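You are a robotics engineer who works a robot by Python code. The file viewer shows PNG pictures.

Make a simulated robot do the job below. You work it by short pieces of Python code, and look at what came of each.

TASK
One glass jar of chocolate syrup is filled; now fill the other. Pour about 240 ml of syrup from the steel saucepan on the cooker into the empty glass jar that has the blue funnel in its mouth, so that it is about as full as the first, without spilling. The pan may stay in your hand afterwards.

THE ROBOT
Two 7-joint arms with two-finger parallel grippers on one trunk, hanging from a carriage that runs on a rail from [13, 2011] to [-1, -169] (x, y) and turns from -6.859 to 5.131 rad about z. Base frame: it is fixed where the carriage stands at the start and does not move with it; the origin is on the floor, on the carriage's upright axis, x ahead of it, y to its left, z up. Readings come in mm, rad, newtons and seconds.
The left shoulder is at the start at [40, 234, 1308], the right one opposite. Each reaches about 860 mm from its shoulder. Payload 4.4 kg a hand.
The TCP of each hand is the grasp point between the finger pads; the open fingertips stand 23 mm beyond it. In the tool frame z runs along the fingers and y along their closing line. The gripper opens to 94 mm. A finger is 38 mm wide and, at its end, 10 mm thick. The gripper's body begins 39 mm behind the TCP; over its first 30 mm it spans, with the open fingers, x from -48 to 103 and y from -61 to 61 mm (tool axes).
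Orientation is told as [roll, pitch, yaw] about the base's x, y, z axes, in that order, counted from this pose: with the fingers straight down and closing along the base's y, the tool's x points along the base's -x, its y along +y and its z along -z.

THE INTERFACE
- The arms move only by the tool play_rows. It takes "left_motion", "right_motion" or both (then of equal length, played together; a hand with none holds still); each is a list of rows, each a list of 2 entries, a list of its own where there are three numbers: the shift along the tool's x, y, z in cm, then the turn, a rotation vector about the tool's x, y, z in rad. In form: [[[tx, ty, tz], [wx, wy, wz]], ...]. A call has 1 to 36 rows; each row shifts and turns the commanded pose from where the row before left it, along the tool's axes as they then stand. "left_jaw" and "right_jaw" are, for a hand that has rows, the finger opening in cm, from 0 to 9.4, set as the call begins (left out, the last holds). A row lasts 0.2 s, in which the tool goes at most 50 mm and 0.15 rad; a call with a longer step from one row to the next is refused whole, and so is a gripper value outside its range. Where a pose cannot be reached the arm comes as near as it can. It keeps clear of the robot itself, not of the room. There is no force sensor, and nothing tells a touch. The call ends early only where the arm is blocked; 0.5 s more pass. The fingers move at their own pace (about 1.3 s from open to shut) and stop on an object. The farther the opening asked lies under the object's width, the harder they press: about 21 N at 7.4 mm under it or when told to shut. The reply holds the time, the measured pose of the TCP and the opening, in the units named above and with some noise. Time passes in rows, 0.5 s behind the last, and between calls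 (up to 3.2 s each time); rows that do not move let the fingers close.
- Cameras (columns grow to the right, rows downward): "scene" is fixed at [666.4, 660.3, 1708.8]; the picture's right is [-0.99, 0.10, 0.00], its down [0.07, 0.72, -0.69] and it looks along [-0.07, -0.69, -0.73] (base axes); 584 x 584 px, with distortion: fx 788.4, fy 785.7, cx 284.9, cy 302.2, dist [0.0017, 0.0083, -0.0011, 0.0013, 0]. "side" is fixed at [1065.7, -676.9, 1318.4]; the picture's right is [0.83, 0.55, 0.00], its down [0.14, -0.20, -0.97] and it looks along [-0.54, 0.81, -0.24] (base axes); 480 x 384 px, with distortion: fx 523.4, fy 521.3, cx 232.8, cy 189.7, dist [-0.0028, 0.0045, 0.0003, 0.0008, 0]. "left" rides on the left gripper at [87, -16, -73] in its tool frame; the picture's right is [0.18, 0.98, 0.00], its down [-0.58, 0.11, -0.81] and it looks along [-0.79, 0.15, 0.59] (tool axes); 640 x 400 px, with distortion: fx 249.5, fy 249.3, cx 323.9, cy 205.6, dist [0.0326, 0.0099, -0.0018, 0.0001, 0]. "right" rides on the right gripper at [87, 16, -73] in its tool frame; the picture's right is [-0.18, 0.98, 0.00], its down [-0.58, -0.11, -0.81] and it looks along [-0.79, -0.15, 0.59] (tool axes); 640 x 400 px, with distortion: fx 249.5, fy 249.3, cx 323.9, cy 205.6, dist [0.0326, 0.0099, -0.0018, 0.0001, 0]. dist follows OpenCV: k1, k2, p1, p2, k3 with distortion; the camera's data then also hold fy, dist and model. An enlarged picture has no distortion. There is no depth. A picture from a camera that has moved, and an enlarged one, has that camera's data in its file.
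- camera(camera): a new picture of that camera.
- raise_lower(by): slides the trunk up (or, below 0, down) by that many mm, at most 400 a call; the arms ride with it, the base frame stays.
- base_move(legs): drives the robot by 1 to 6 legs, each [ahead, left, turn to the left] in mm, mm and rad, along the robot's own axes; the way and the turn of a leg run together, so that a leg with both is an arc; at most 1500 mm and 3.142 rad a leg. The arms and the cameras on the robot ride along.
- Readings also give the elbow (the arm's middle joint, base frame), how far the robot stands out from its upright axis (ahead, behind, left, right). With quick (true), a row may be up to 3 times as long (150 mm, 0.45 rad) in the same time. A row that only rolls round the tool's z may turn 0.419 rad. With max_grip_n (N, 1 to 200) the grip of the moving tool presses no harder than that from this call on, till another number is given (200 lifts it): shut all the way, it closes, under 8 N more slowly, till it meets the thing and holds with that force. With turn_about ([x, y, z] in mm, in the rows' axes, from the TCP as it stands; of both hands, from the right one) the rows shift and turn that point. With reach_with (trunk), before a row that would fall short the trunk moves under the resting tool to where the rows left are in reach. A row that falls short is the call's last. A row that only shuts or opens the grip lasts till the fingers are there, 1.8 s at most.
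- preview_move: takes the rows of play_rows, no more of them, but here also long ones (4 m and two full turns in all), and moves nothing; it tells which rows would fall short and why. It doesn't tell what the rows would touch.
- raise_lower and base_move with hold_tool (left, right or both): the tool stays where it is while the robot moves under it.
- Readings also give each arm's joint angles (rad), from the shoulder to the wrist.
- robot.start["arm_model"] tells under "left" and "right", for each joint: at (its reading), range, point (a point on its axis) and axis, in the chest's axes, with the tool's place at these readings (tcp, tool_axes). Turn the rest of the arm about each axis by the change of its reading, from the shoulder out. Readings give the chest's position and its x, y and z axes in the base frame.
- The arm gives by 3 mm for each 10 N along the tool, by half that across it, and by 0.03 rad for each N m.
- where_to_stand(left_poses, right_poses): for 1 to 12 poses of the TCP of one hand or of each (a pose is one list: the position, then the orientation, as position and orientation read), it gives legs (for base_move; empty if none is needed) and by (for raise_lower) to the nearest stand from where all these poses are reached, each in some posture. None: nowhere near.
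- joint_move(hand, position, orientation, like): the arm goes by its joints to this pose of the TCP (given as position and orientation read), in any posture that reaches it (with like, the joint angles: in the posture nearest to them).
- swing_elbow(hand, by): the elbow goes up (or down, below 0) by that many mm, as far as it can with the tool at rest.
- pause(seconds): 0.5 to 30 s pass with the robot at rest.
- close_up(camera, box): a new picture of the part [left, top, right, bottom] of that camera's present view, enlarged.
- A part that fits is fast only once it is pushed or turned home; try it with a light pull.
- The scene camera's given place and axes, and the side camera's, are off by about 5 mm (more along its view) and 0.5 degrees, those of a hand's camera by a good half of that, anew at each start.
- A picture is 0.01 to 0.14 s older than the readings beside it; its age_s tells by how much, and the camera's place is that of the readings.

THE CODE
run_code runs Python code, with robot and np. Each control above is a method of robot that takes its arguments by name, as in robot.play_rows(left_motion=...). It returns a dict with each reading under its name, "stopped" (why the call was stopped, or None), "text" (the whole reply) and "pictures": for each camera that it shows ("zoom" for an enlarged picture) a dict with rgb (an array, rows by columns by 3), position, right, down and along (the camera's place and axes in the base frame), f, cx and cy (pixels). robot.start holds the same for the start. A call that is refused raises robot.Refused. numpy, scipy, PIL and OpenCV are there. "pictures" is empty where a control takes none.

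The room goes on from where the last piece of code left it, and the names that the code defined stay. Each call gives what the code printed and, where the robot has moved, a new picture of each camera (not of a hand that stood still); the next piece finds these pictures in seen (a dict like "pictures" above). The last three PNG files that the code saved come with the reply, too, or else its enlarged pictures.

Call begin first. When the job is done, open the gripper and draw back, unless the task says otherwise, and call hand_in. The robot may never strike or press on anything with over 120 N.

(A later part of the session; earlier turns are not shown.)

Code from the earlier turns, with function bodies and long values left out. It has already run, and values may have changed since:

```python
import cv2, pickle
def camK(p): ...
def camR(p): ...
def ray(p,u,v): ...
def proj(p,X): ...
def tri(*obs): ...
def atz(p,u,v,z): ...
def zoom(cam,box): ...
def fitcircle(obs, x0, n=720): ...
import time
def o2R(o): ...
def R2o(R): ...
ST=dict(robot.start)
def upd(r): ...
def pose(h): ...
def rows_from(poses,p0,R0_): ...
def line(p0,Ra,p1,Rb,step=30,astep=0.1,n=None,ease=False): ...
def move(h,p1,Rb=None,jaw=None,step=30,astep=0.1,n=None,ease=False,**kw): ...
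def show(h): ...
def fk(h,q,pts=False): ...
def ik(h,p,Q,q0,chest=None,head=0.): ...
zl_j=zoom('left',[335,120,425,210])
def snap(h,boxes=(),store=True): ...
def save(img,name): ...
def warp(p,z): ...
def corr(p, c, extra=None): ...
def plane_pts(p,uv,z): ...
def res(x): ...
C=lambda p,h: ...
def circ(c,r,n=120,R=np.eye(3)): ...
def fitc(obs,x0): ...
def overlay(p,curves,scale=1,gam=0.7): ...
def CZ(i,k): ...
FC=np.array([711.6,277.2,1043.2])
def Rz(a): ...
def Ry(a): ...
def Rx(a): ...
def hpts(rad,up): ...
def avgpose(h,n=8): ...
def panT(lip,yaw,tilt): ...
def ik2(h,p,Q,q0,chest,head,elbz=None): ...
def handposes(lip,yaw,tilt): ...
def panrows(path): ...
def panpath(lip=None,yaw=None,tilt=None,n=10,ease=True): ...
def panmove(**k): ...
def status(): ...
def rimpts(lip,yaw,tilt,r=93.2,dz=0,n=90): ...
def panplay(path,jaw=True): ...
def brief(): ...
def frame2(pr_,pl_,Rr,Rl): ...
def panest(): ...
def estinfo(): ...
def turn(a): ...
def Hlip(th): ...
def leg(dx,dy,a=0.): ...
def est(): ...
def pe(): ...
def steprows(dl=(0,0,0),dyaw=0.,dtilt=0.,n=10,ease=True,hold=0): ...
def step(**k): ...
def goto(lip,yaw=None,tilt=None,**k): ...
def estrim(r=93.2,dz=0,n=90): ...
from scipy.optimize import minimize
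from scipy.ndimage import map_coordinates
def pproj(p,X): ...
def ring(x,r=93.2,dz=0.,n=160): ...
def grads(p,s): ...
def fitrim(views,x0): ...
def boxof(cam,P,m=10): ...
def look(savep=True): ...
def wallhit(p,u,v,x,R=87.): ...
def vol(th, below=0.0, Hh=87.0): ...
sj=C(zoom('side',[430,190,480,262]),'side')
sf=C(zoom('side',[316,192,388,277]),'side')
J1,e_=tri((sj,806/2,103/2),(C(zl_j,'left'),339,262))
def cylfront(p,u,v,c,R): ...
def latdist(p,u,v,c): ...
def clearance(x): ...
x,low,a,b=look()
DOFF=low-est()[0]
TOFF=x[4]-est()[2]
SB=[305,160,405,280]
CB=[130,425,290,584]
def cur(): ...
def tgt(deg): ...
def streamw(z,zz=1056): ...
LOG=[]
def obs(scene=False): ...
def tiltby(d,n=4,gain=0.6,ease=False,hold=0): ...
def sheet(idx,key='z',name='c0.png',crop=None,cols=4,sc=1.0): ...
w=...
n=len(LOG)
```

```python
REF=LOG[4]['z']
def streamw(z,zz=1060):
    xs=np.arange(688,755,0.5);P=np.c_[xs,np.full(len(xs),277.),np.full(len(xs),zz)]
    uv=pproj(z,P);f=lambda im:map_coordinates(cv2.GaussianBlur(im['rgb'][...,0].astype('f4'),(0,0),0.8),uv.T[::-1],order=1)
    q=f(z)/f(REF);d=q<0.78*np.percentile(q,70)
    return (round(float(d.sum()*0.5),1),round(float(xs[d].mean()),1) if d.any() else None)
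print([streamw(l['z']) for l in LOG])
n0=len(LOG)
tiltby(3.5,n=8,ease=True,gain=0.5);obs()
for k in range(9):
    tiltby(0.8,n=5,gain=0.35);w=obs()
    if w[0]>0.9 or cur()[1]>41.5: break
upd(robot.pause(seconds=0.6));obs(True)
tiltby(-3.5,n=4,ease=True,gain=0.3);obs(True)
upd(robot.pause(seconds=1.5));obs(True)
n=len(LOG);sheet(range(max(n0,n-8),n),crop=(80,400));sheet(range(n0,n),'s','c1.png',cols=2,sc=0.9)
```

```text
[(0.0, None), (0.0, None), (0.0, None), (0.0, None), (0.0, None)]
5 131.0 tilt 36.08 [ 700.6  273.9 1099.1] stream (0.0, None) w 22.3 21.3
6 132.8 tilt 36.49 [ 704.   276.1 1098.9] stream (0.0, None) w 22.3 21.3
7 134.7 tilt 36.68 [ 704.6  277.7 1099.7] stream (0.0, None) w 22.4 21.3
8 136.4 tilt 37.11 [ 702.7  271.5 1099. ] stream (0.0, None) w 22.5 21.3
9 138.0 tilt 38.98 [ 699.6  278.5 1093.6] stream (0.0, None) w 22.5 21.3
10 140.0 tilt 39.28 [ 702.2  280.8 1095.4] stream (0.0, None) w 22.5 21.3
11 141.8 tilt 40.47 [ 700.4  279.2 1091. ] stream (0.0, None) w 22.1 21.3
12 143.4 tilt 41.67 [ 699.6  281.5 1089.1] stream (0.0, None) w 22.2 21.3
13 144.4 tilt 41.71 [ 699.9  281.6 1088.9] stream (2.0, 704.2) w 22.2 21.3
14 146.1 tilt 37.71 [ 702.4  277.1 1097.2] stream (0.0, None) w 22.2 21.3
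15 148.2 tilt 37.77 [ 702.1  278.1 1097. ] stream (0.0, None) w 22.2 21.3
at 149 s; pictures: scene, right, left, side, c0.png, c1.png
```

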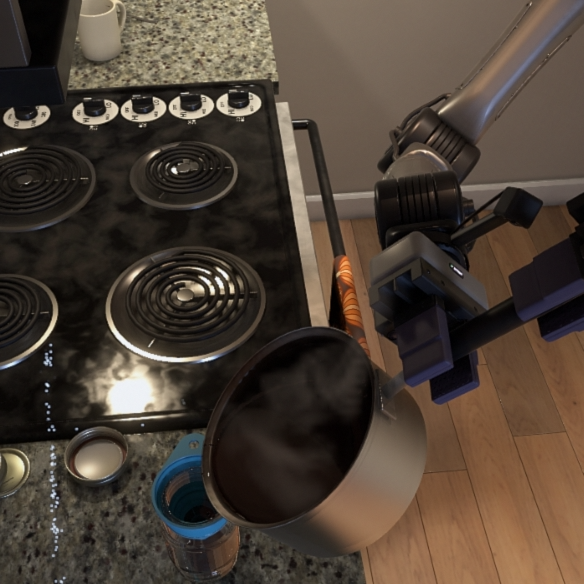

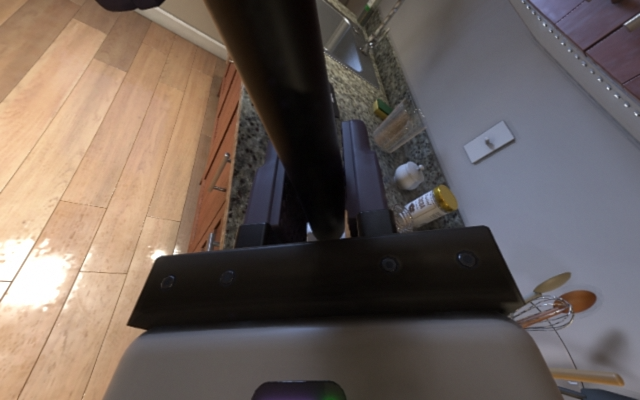

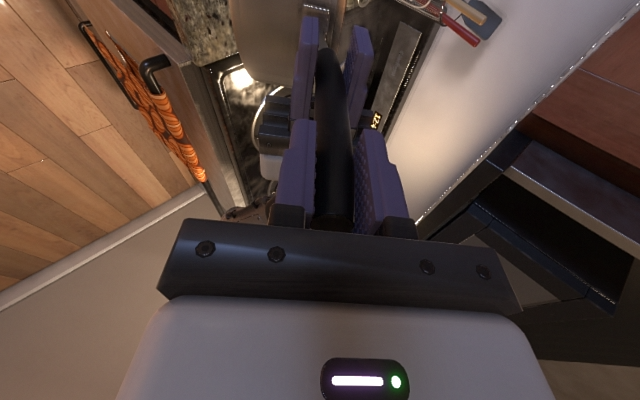

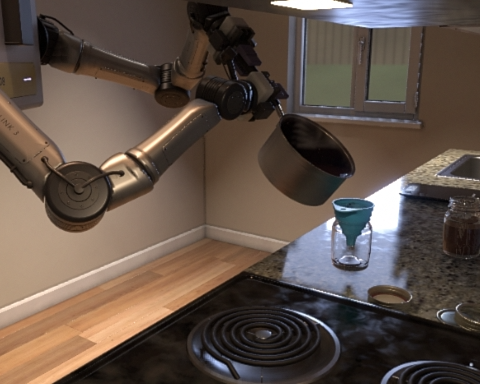

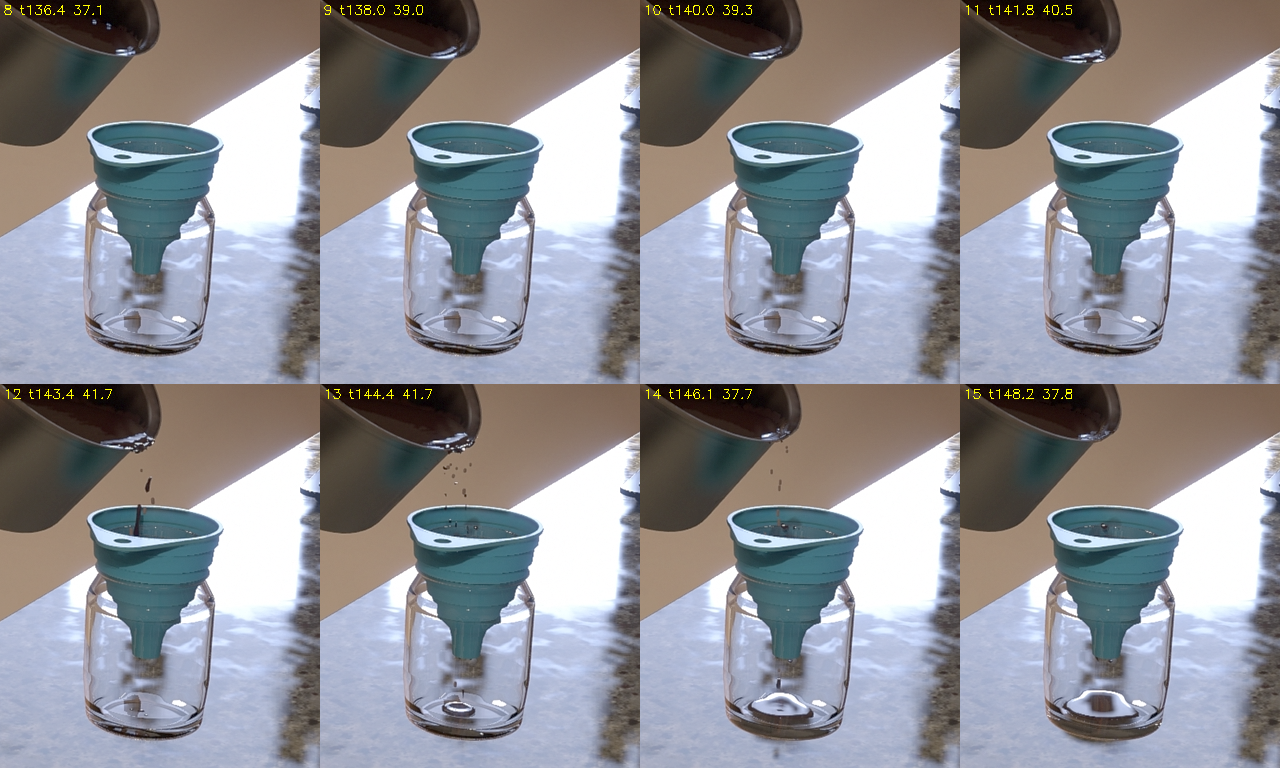

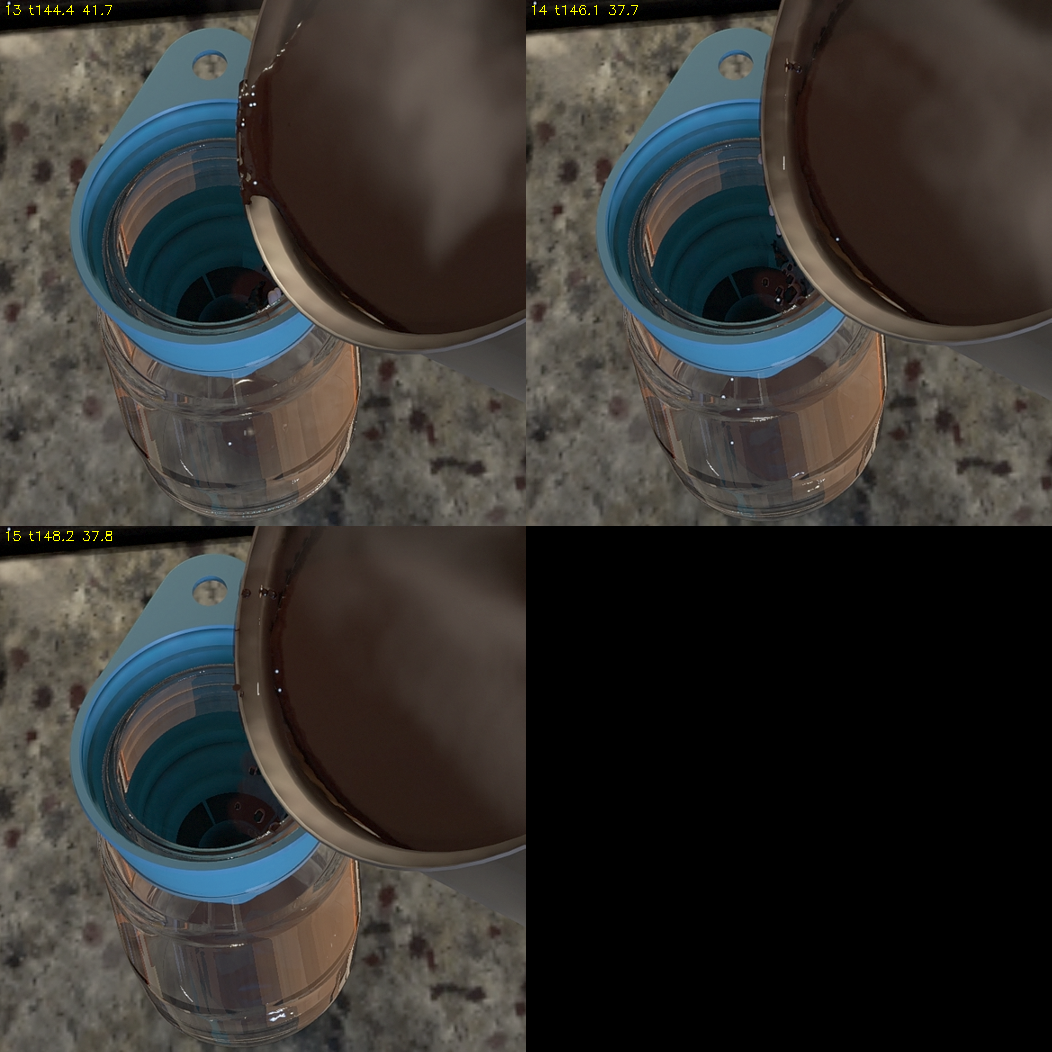

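```python
def rd():
    p,t=cur();print(ST['clock'],'tilt',round(t,2),p.round(1),'R',ST['right_position'],'L',ST['left_position'])
rd()
for k in range(6):
    step(dtilt=np.radians(-0.1),n=1,ease=False);rd()
print('0.03 steps')
for k in range(4):
    step(dtilt=np.radians(-0.03),n=1,ease=False);rd()
print('0.25 steps')
for k in range(6):
    step(dtilt=np.radians(0.25),n=5,ease=False);rd()
```

```text
148.2 tilt 37.77 [ 702.1  278.1 1097. ] R [511.5, 300.5, 1243.2] L [440.5, 306.2, 1313.6]
150.5 tilt 37.81 [ 701.8  278.4 1096.4] R [511.3, 300.6, 1242.7] L [440.4, 306.2, 1313.1]
150.9 tilt 37.02 [ 704.1  276.4 1098.3] R [511.8, 300.9, 1242.0] L [439.4, 307.5, 1312.0]
151.5 tilt 37.45 [ 700.1  274.2 1097.8] R [509.2, 301.0, 1242.9] L [439.0, 308.4, 1311.9]
152.1 tilt 37.41 [ 700.3  274.8 1098.1] R [509.2, 301.1, 1243.1] L [439.0, 308.3, 1312.0]
152.7 tilt 37.33 [ 700.4  274.4 1098.1] R [509.1, 300.9, 1242.8] L [438.8, 308.2, 1311.6]
153.5 tilt 37.6 [ 698.8  276.  1096.3] R [508.1, 301.4, 1241.9] L [437.3, 308.3, 1311.8]
0.03 steps
153.9 tilt 37.63 [ 698.9  275.8 1096.1] R [508.3, 301.4, 1241.8] L [437.5, 308.4, 1311.8]
154.3 tilt 37.63 [ 698.9  275.7 1096. ] R [508.3, 301.6, 1241.7] L [437.6, 308.7, 1311.6]
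154.7 tilt 37.67 [ 698.6  275.7 1095.6] R [508.1, 301.6, 1241.5] L [437.4, 308.7, 1311.5]
155.0 tilt 37.67 [ 698.6  275.7 1095.6] R [508.1, 301.6, 1241.5] L [437.4, 308.7, 1311.5]
0.25 steps
156.1 tilt 37.5 [ 699.4  275.7 1096.5] R [508.5, 301.7, 1241.8] L [438.3, 308.8, 1310.9]
157.9 tilt 37.94 [ 698.6  275.  1095.5] R [508.9, 301.4, 1242.2] L [437.9, 308.8, 1313.2]
159.1 tilt 38.13 [ 699.9  276.5 1095.3] R [510.6, 301.7, 1242.7] L [440.5, 308.5, 1313.2]
160.6 tilt 38.2 [ 700.2  272.3 1096. ] R [511.3, 300.1, 1243.6] L [441.4, 308.0, 1314.2]
161.9 tilt 38.34 [ 700.   270.7 1095.9] R [511.7, 300.0, 1243.9] L [442.4, 308.5, 1314.3]
163.6 tilt 37.71 [ 703.3  268.6 1099.6] R [513.5, 299.1, 1245.5] L [442.2, 308.3, 1316.4]
at 164 s; pictures: scene, left, side
```

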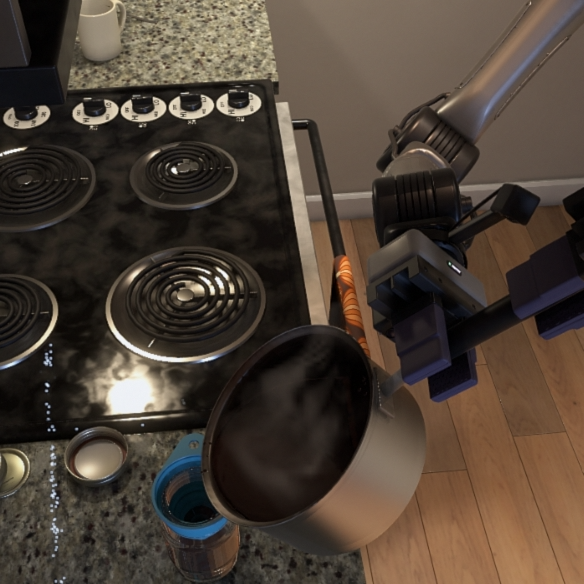

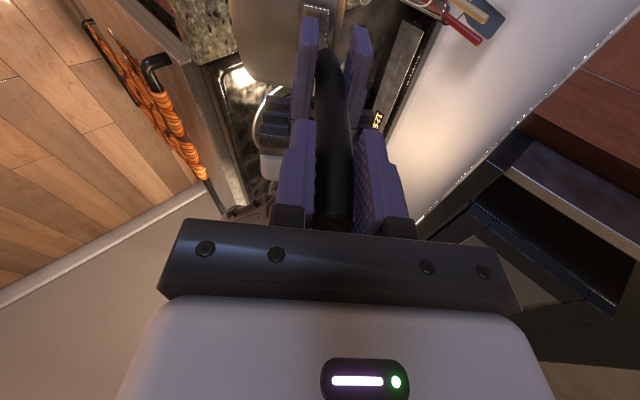

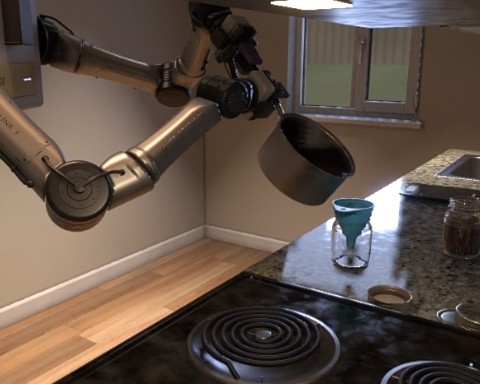

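```python
XL=705.5
def tgt(deg):
    th=np.radians(deg);a=XL-(FC[0]-40.7);return np.array([XL,277.2,1043.2+(11+a*np.cos(th)-3.7)/np.sin(th)])
p,t=cur();step(dl=tgt(38.5)-p,dtilt=np.radians(38.5-t),n=6);rd()
x,low,a,b=look(False);print('clear',clearance(x))
print('old',DOFF,np.degrees(TOFF),'new',low-est()[0],np.degrees(x[4]-est()[2]))
DOFF=low-est()[0];TOFF=x[4]-est()[2]
def servo(deg_prev,deg,n=2,g=0.6,gp=0.6,up=0.55):
    p,t=cur();d=float(np.clip((deg-deg_prev)+g*(deg_prev-t),-2,up))
    return step(dl=(tgt(deg)-tgt(deg_prev))+gp*(tgt(deg_prev)-p),dtilt=np.radians(d),n=n,ease=False)
pe()
```

```text
165.5 tilt 38.49 [ 704.9  280.1 1099. ] R [516.8, 308.0, 1247.5] L [447.3, 315.9, 1318.4]
fit lip [ 703.9  282.1 1093.4] low [ 704.2  287.  1093.3] tilt 39.57 roll -2.47 [(np.float64(-1.705), array([ 3.6, -2.1, -3. ,  0.6, -4.2])), (np.float64(-1.705), array([ 3.6, -2.1, -3.1,  0.6, -4.2])), (np.float64(-1.685), array([ 3.5, -2. , -2.8,  0.4, -4.3]))]
clear 10.4
old [ 4.521 -4.159  2.535] -0.7090269136949379 new [ 3.862  2.776 -3.122] 0.36994719862449127
t 165.5 lip [ 700.4  284.2 1096.5] yaw -0.11 tilt 39.2 roll -0.04 w 21.9 21.3 gap 99.6
at 166 s; pictures: scene, right, left, side, 261_zoom.png, 262_zoom.png
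```

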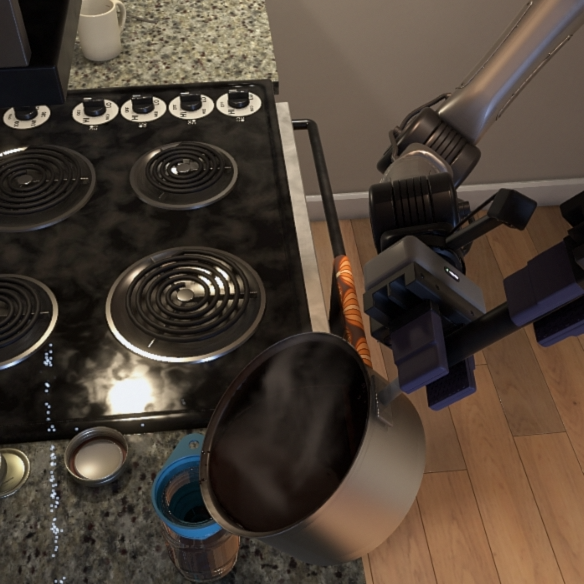

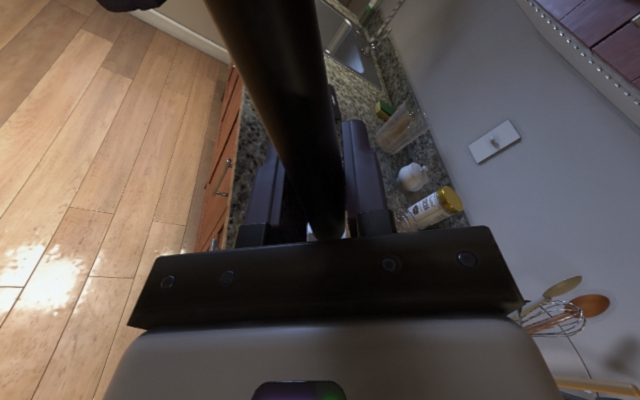

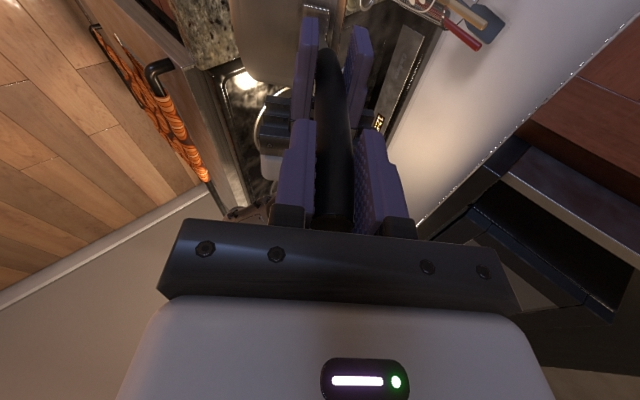

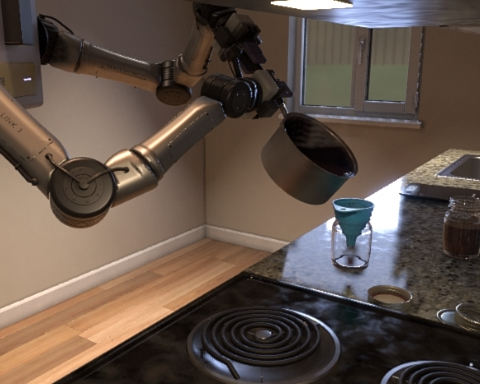

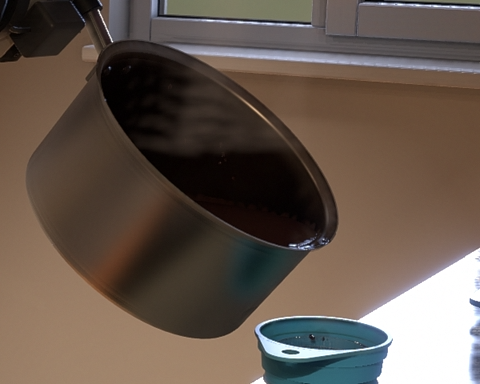

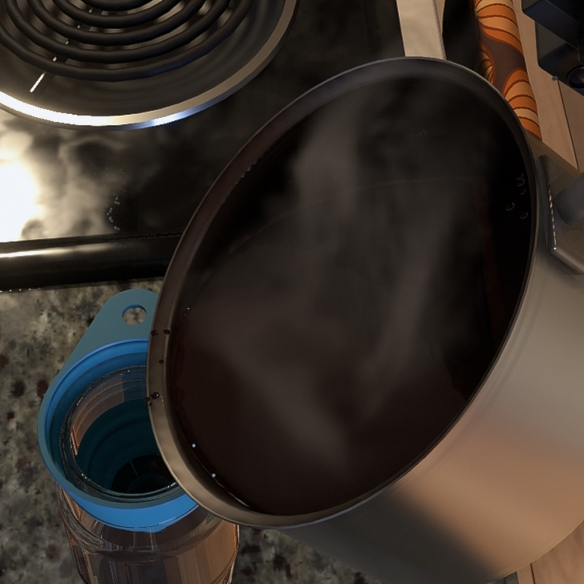

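```python
PB_S=[250,100,390,280];PB_C=[140,305,420,584]
def fitlocal(views,x0):
    x0=np.array(x0,float)
    def mk(d): return x0+np.r_[d[:3],0,d[3]/100,d[4]/100]
    def score(d,GS):
        P=ring(mk(d),n=240);s=0
        for p,g in zip(views,GS):
            uv=pproj(p,P);tg=np.roll(uv,-1,0)-np.roll(uv,1,0);nn=np.c_[tg[:,1],-tg[:,0]];nn/=np.linalg.norm(nn,axis=1)[:,None]
            u=np.clip(uv[:,0],0,g.shape[1]-1.01);v=np.clip(uv[:,1],0,g.shape[0]-1.01);i=v.astype(int);j=u.astype(int);fu=(u-j)[:,None];fv=(v-i)[:,None]
            V=g[i,j]*(1-fu)*(1-fv)+g[i,j+1]*fu*(1-fv)+g[i+1,j]*(1-fu)*fv+g[i+1,j+1]*fu*fv
            X=V[:,:3];Y=V[:,3:];a=np.maximum(np.abs(X*nn[:,:1]+Y*nn[:,1:])-np.abs(X*nn[:,1:]-Y*nn[:,:1]),0).sum(1)
            s+=np.mean(np.tanh(a/0.25))
        return -s+0.0002*np.sum(d**2)
    G1=[np.dstack(grads(p,1.8)) for p in views];G2=[np.dstack(grads(p,0.9)) for p in views]
    rs=np.random.RandomState(0);c=[np.zeros(5)]+[rs.randn(5)*[2,2.5,2,.7,.7] for _ in range(80)];c.sort(key=lambda d:score(d,G1))
    best=[]
    for d in c[:2]:
        for GS,w in((G1,1.),(G2,.4)):
            s=minimize(score,d,args=(GS,),method='Nelder-Mead',options=dict(xatol=.04,fatol=1e-4,initial_simplex=np.vstack([d,d+w*np.eye(5)])));d=s.x
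        best.append((s.fun,d))
    best.sort(key=lambda b:b[0]);return mk(best[0][1]),-best[0][0]
XP=x.copy()
def lowpt(x):
    Q=ring(x,n=2880);return Q[Q[:,2].argmin()]
def track():
    global XP,VA,VB
    VA=C(zoom('side',PB_S),'side');VB=C(zoom('scene',PB_C),'scene')
    XP,sc=fitlocal([VA,VB],XP);l,y,t,r=est()
    print(ST['clock'],'fit',XP[:3].round(1),'low',lowpt(XP).round(1),'tilt %.2f roll %.2f sc %.2f'%(np.degrees(XP[4]),np.degrees(XP[5]),sc),'| est',l.round(1),'%.2f'%np.degrees(t),ST['right_gripper_width'],ST['left_gripper_width'])
    return sc
def ostep(dl=(0,0,0),d=0.,n=2,ease=False):
    global XP
    r=step(dl=dl,dtilt=np.radians(d),n=n,ease=ease);XP=XP+np.r_[dl,0,np.radians(d),0];return r
t0=time.time();track();print(time.time()-t0)
for k in range(4): ostep(d=-0.25,n=3);track()
ostep(dl=[0,-9,2],n=3);track()
for k in range(5): ostep(d=0.25,n=3);track()
```

```text
165.5 fit [ 703.6  282.5 1093.3] low [ 703.9  287.2 1093.2] tilt 39.53 roll -2.42 sc 1.68 | est [ 700.4  284.2 1096.5] 39.20 21.9 21.3
12.170398950576782
167.8 fit [ 703.5  282.7 1092.9] low [ 703.8  287.8 1092.8] tilt 39.71 roll -2.56 sc 1.70 | est [ 698.1  288.4 1092.6] 40.16 22.0 21.3
169.3 fit [ 703.8  282.7 1093.2] low [ 704.2  287.7 1093.1] tilt 39.22 roll -2.54 sc 1.64 | est [ 699.4  287.1 1092.9] 39.38 21.7 21.3
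170.9 fit [ 703.5  283.4 1093. ] low [ 703.8  288.2 1092.9] tilt 39.11 roll -2.42 sc 1.65 | est [ 697.8  288.9 1092.7] 39.46 22.1 21.3
172.3 fit [ 704.6  283.  1094.6] low [ 704.9  288.2 1094.5] tilt 38.48 roll -2.60 sc 1.67 | est [ 698.5  288.6 1093.9] 39.00 21.8 21.3
174.1 fit [ 703.6  274.7 1096. ] low [ 703.9  280.2 1095.9] tilt 38.44 roll -2.65 sc 1.68 | est [ 698.   282.1 1093.2] 39.23 22.1 21.3
176.2 fit [ 702.8  273.7 1094.1] low [ 703.1  278.8 1094. ] tilt 39.20 roll -2.55 sc 1.68 | est [ 696.2  281.8 1090.5] 40.10 22.0 21.3
177.4 fit [ 703.8  274.  1095.7] low [ 704.1  279.1 1095.6] tilt 38.78 roll -2.54 sc 1.70 | est [ 698.9  277.1 1097. ] 39.01 22.0 21.3
178.6 fit [ 703.9  274.  1095.5] low [ 704.2  278.9 1095.4] tilt 39.13 roll -2.49 sc 1.70 | est [ 695.1  279.5 1090.8] 40.73 22.0 21.3
180.1 fit [ 704.   274.2 1095.8] low [ 704.3  279.3 1095.7] tilt 39.45 roll -2.52 sc 1.64 | est [ 699.2  280.8 1095.7] 39.95 22.1 21.3
181.9 fit [ 703.7  274.3 1094.7] low [ 704.   278.9 1094.6] tilt 39.75 roll -2.41 sc 1.68 | est [ 698.3  280.5 1093.8] 40.28 22.4 21.3
at 182 s; pictures: scene, right, left, side, 292_zoom.png, 294_zoom.png, 295_zoom.png
```

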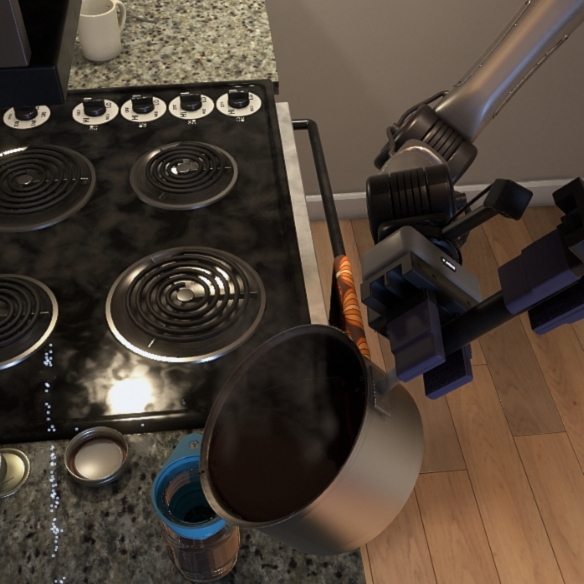

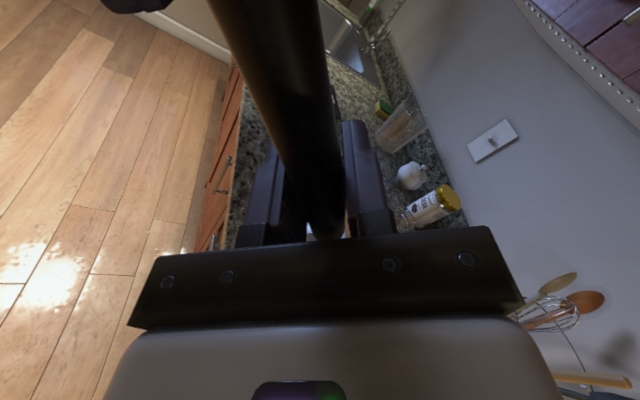

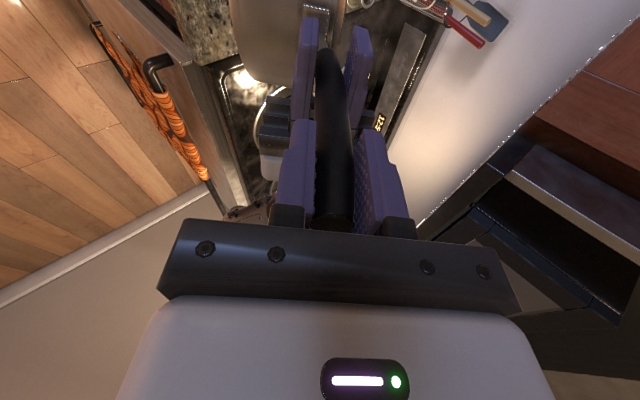

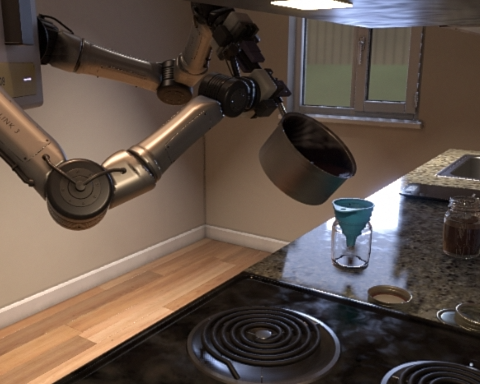

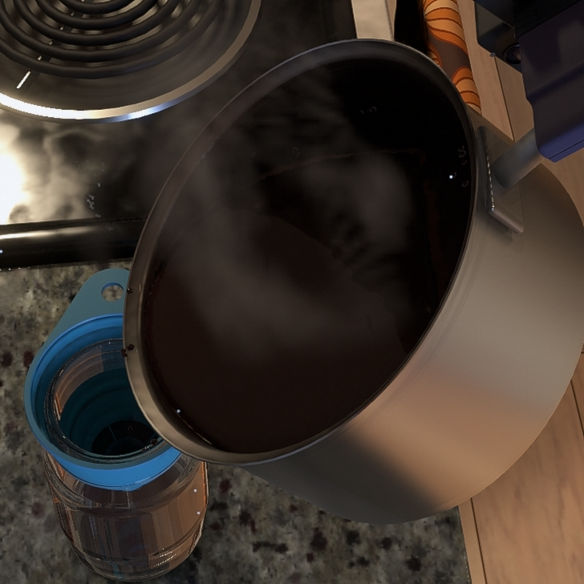

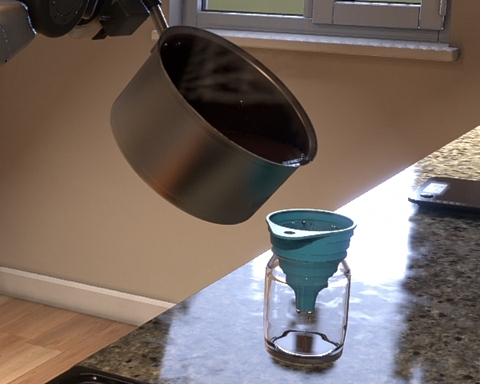

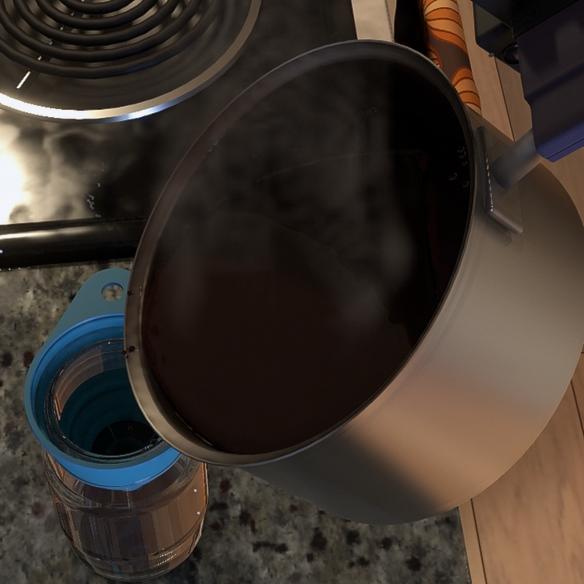

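```python
def obs(scene=True):
    z=C(zoom('side',SB),'side');s=C(zoom('scene',CB),'scene') if scene else None
    LOG.append(dict(t=ST['clock'],tilt=np.degrees(XP[4]),p=lowpt(XP),z=z,s=s,w=None))
def pourstep(d,n=3,gp=0.0):
    t=np.degrees(XP[4]);e=tgt(t)-lowpt(XP)
    ostep(dl=(tgt(t+d)-tgt(t))+gp*np.clip(e,-3,3),d=d,n=n)
n0=len(LOG)
pourstep(0.7,n=5,gp=0.8);pourstep(0.5,n=5);track()
for k in range(3):
    pourstep(0.25,n=5,gp=0.6);pourstep(0.25,n=5);obs();track()
print('clear',clearance(XP))
n=len(LOG);sheet(range(n0,n),crop=(80,400),cols=3,sc=1.3);sheet(range(n0,n),'s','c1.png',cols=3,sc=0.8)
```

```text
184.9 fit [ 705.8  273.2 1094.5] low [ 706.   277.6 1094.4] tilt 40.78 roll -2.42 sc 1.67 | est [ 698.9  273.4 1093.2] 41.70 22.1 21.3
188.1 fit [ 705.9  271.7 1094.3] low [ 706.2  276.2 1094.2] tilt 41.31 roll -2.38 sc 1.70 | est [ 700.8  276.5 1095.5] 41.45 22.1 21.3
192.6 fit [ 704.4  271.1 1091.9] low [ 704.7  275.1 1091.9] tilt 42.06 roll -2.30 sc 1.70 | est [ 699.1  275.2 1093.3] 42.19 22.1 21.3
196.6 fit [ 705.4  274.  1092.9] low [ 705.7  278.2 1092.8] tilt 42.29 roll -2.36 sc 1.65 | est [ 700.8  275.8 1096.2] 41.94 22.0 21.3
clear 11.2
at 198 s; pictures: scene, right, left, side, c0.png, c1.png
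```

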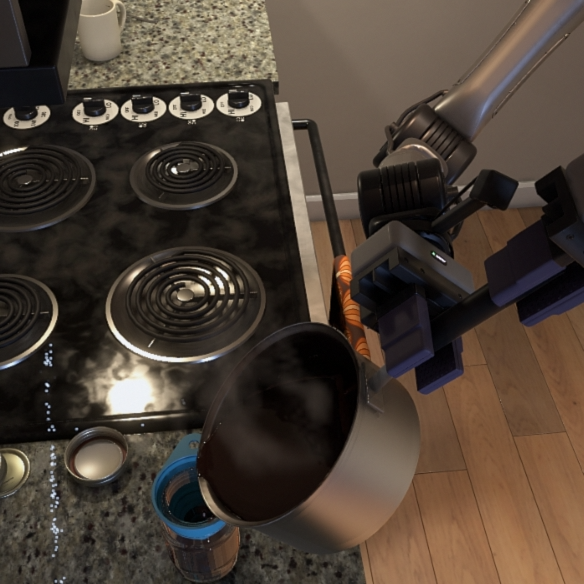

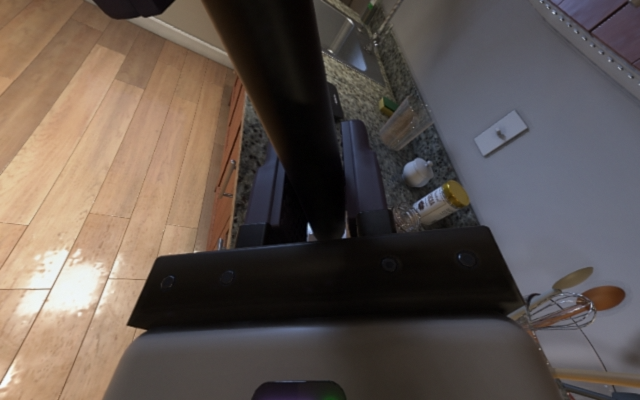

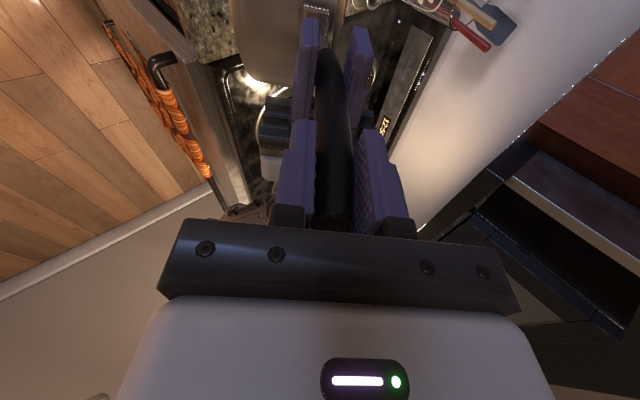

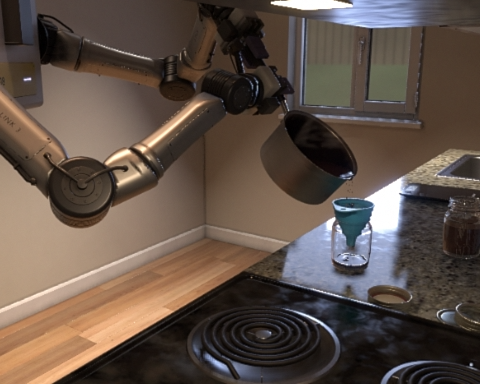

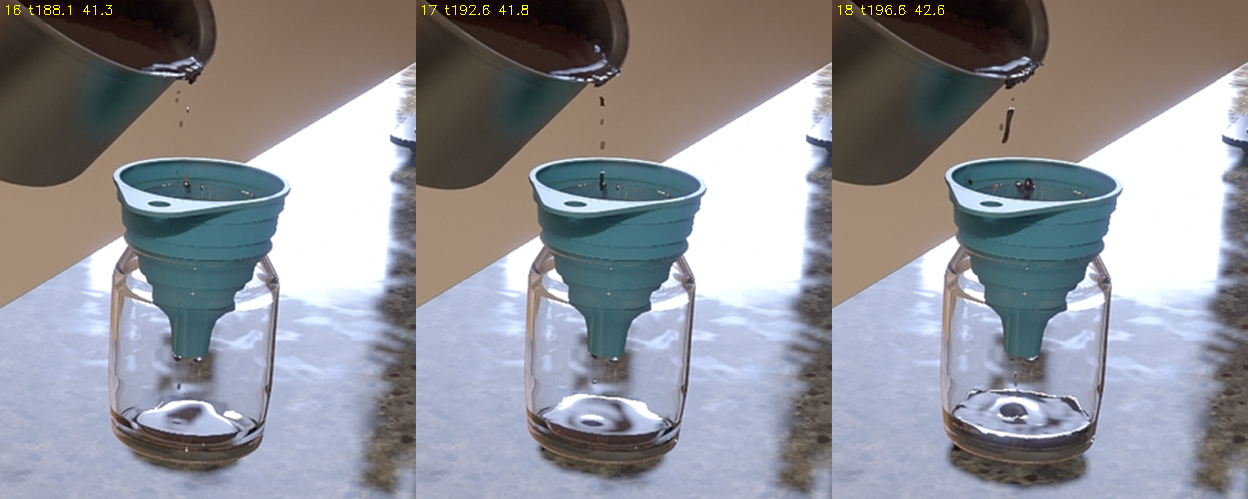

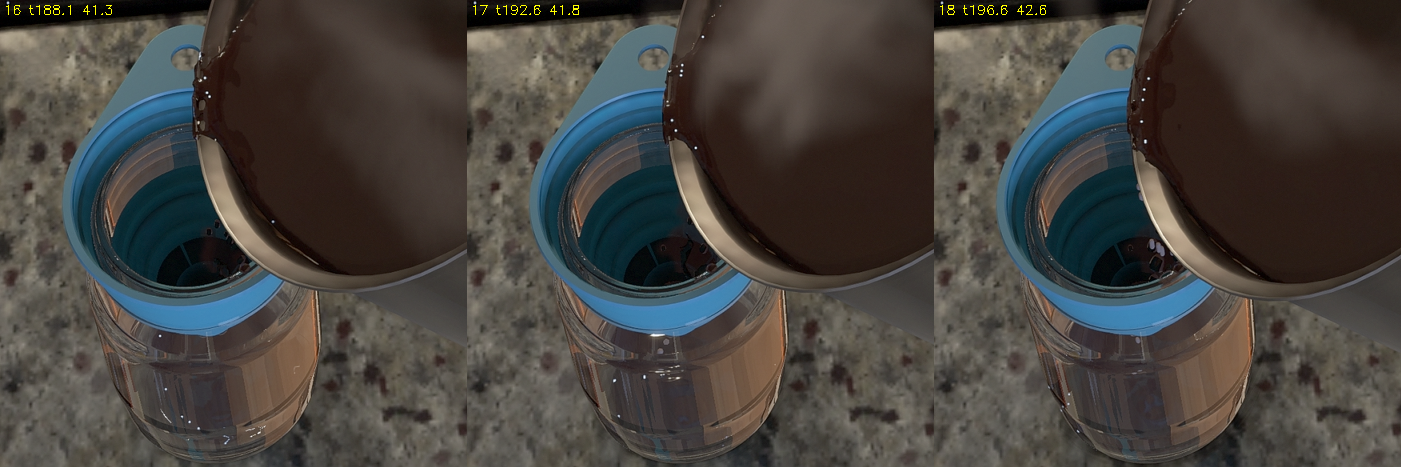

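```python
for i,uvs in((16,[(196,60),(196,139)]),(17,[(203,72),(199,143)]),(18,[(198,78),(203,152)])):
    print([atz(LOG[i]['s'],u/0.8,v/0.8,LOG[i]['p'][2]+1).round(1) for u,v in uvs])
XL=709.5
n0=len(LOG)
pourstep(0.25,n=5,gp=0.7);pourstep(0.3,n=5);track()
for k in range(3):
    pourstep(0.3,n=5,gp=0.7);pourstep(0.3,n=5);obs();track()
print('clear',clearance(XP))
n=len(LOG);sheet(range(n0,n),crop=(80,400),cols=3,sc=1.3);sheet(range(n0,n),'s','c1.png',cols=3,sc=0.8)
```

```text
[array([ 704.8,  261.3, 1094.7]), array([ 705.6,  289.5, 1094.7])]
[array([ 702.8,  265.5, 1094.1]), array([ 704.8,  290.6, 1094.1])]
[array([ 704.5,  266.5, 1092.4]), array([ 703.8,  292.9, 1092.4])]
204.1 fit [ 707.7  273.1 1095.4] low [ 708.   277.6 1095.3] tilt 42.58 roll -2.49 sc 1.70 | est [ 703.   280.6 1097.9] 42.54 22.0 21.3
207.9 fit [ 709.1  273.8 1094.8] low [ 709.3  278.2 1094.7] tilt 43.13 roll -2.59 sc 1.70 | est [ 705.3  276.9 1097.7] 42.95 22.0 21.3
212.0 fit [ 709.6  273.  1095.5] low [ 709.9  277.2 1095.4] tilt 43.62 roll -2.46 sc 1.76 | est [ 703.3  275.4 1097.2] 43.87 21.6 21.3
216.4 fit [ 708.7  272.6 1093.5] low [ 709.   276.9 1093.4] tilt 44.25 roll -2.60 sc 1.69 | est [ 700.5  276.2 1092. ] 45.25 22.0 21.3
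clear 11.3
at 218 s; pictures: scene, right, left, side, c0.png, c1.png
```

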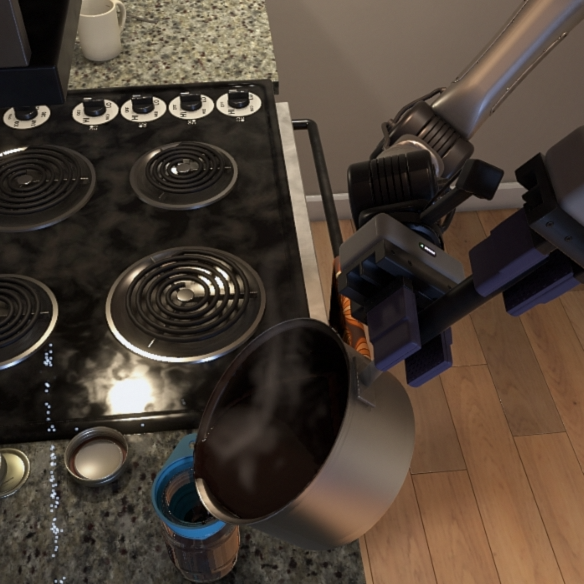

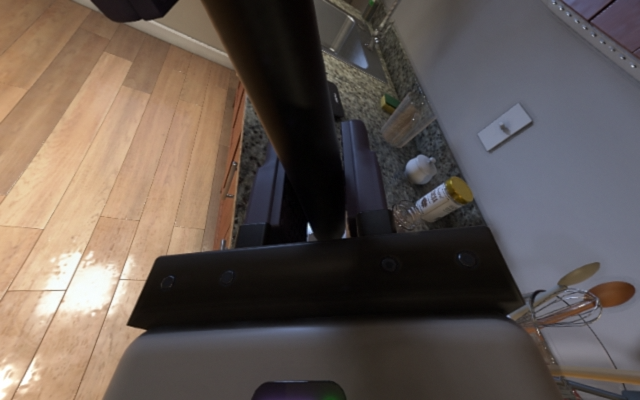

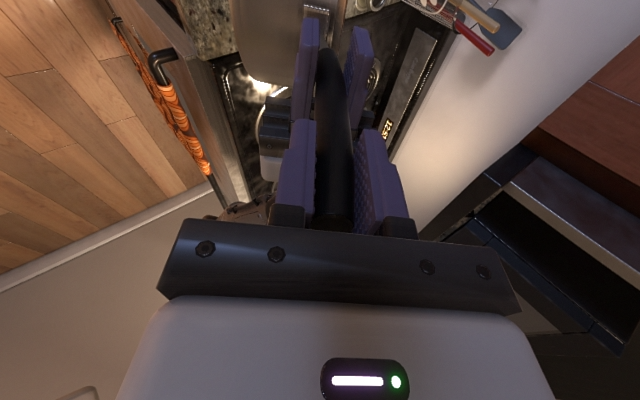

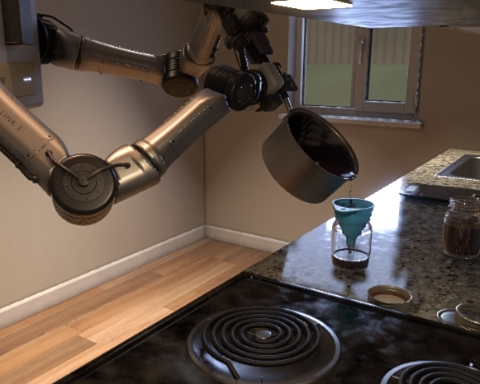

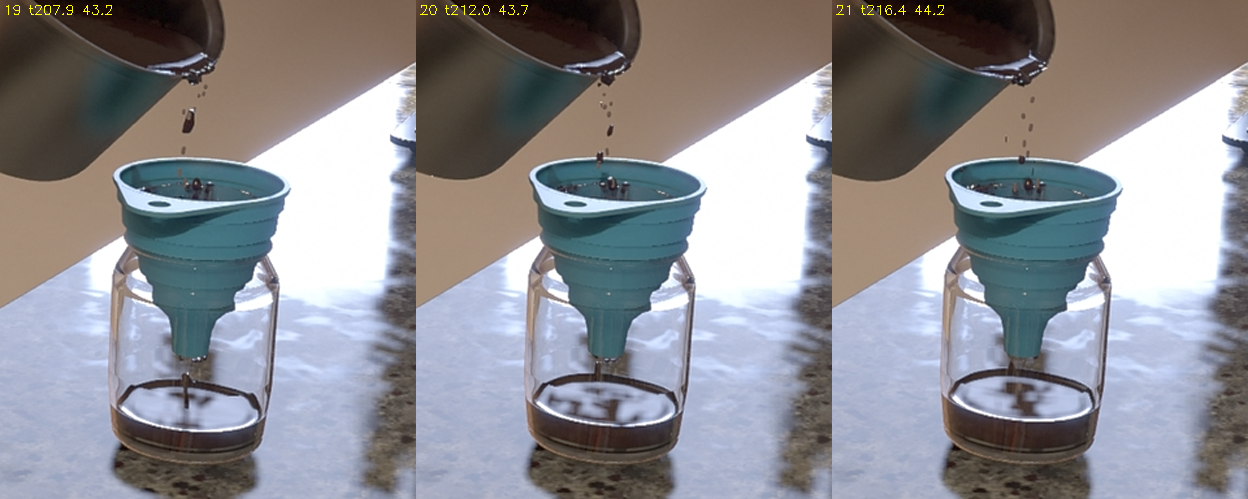

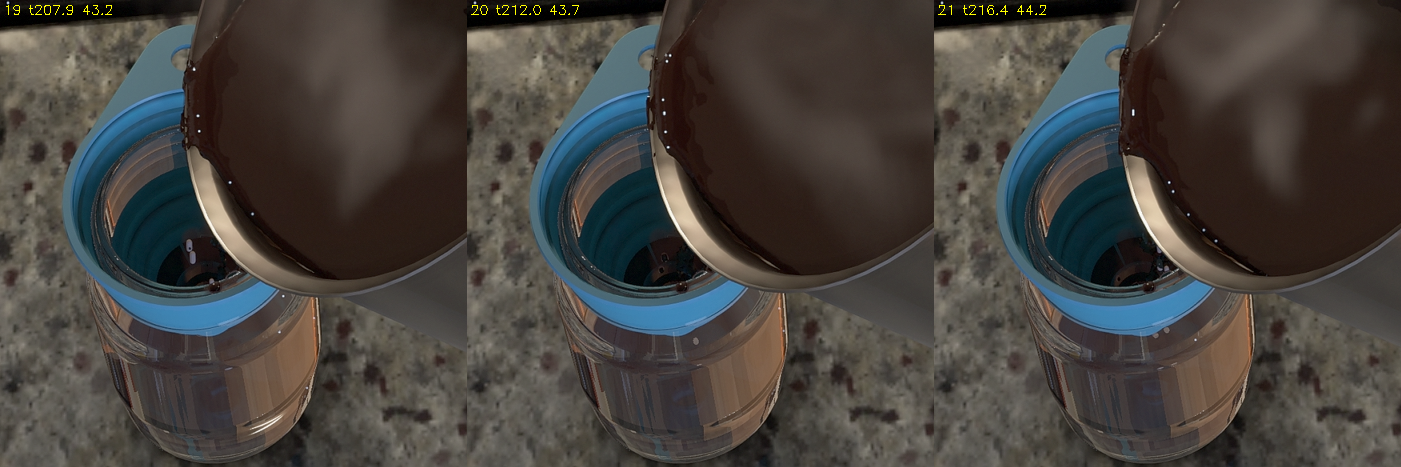

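```python
print(cylfront(LOG[21]['z'],(1020-832)/1.3+80,422/1.3,FC,36.5))
def tgt(deg):
    th=np.radians(deg);a=XL-(FC[0]-40.7);return np.array([XL,276.0,1043.2+(10.5+a*np.cos(th)-3.7)/np.sin(th)])
ang=np.arctan2(-676.9-FC[1],1065.7-FC[0])
def arc(z,c=FC,r=36.5,w=1.3,n=14):
    t=ang+np.linspace(-w,w,n);return np.c_[c[0]+r*np.cos(t),c[1]+r*np.sin(t),np.full(n,z)]
def sheet2(idx,name='c0.png',sc=1.5):
    ims=[overlay(LOG[i]['z'],[arc(979.3)],sc,0.75)[:,int(100*sc):int(350*sc)].copy() for i in idx]
    for im,i in zip(ims,idx): cv2.putText(im,f"{i} t{LOG[i]['t']} {LOG[i]['tilt']:.1f}",(3,14),0,0.45,(255,255,0),1)
    save(np.hstack(ims),name)
n0=len(LOG)
for k in range(4):
    pourstep(0.3,n=5,gp=0.6);pourstep(0.6,n=12);obs();track()
print('clear',clearance(XP));show('left');show('right')
n=len(LOG);sheet2(range(n0,n));sheet(range(n0,n),'s','c1.png',cols=4,sc=0.65)
```

```text
[725.04  243.265 935.039]
225.2 fit [ 710.3  272.1 1092.6] low [ 710.5  275.7 1092.5] tilt 44.90 roll -2.30 sc 1.70 | est [ 704.2  279.6 1092.4] 45.27 21.7 21.3
231.2 fit [ 709.7  271.4 1091.4] low [ 710.   275.1 1091.3] tilt 45.62 roll -2.28 sc 1.69 | est [ 701.3  274.4 1092.4] 46.17 21.3 21.3
236.8 fit [ 711.4  271.9 1090.7] low [ 711.7  274.9 1090.7] tilt 46.18 roll -1.93 sc 1.68 | est [ 703.1  277.4 1091.6] 46.83 21.3 21.3
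242.4 fit [ 710.8  273.7 1090.1] low [ 711.   277.1 1090. ] tilt 46.80 roll -2.29 sc 1.72 | est [ 707.7  274.4 1094.4] 46.28 21.3 21.3
clear 10.2
left [484.2, 303.0, 1345.6] [0.644, -0.023, -1.705] w 21.3 q [1.311, 0.38, -0.869, 1.689, -2.046, 1.588, 1.967] elb [148.7, 448.8, 1295.9] chest [-1.3, -54.3, 1367.0] t 242.4
right [544.1, 296.1, 1267.1] [1.511, 0.958, -0.171] w 21.3 q [0.764, 0.161, -0.564, 1.607, -2.192, 0.646, -0.906] elb [413.5, -130.6, 1117.3] chest [-1.3, -54.3, 1367.0] t 242.4
at 244 s; pictures: scene, right, left, side, c0.png, c1.png
```

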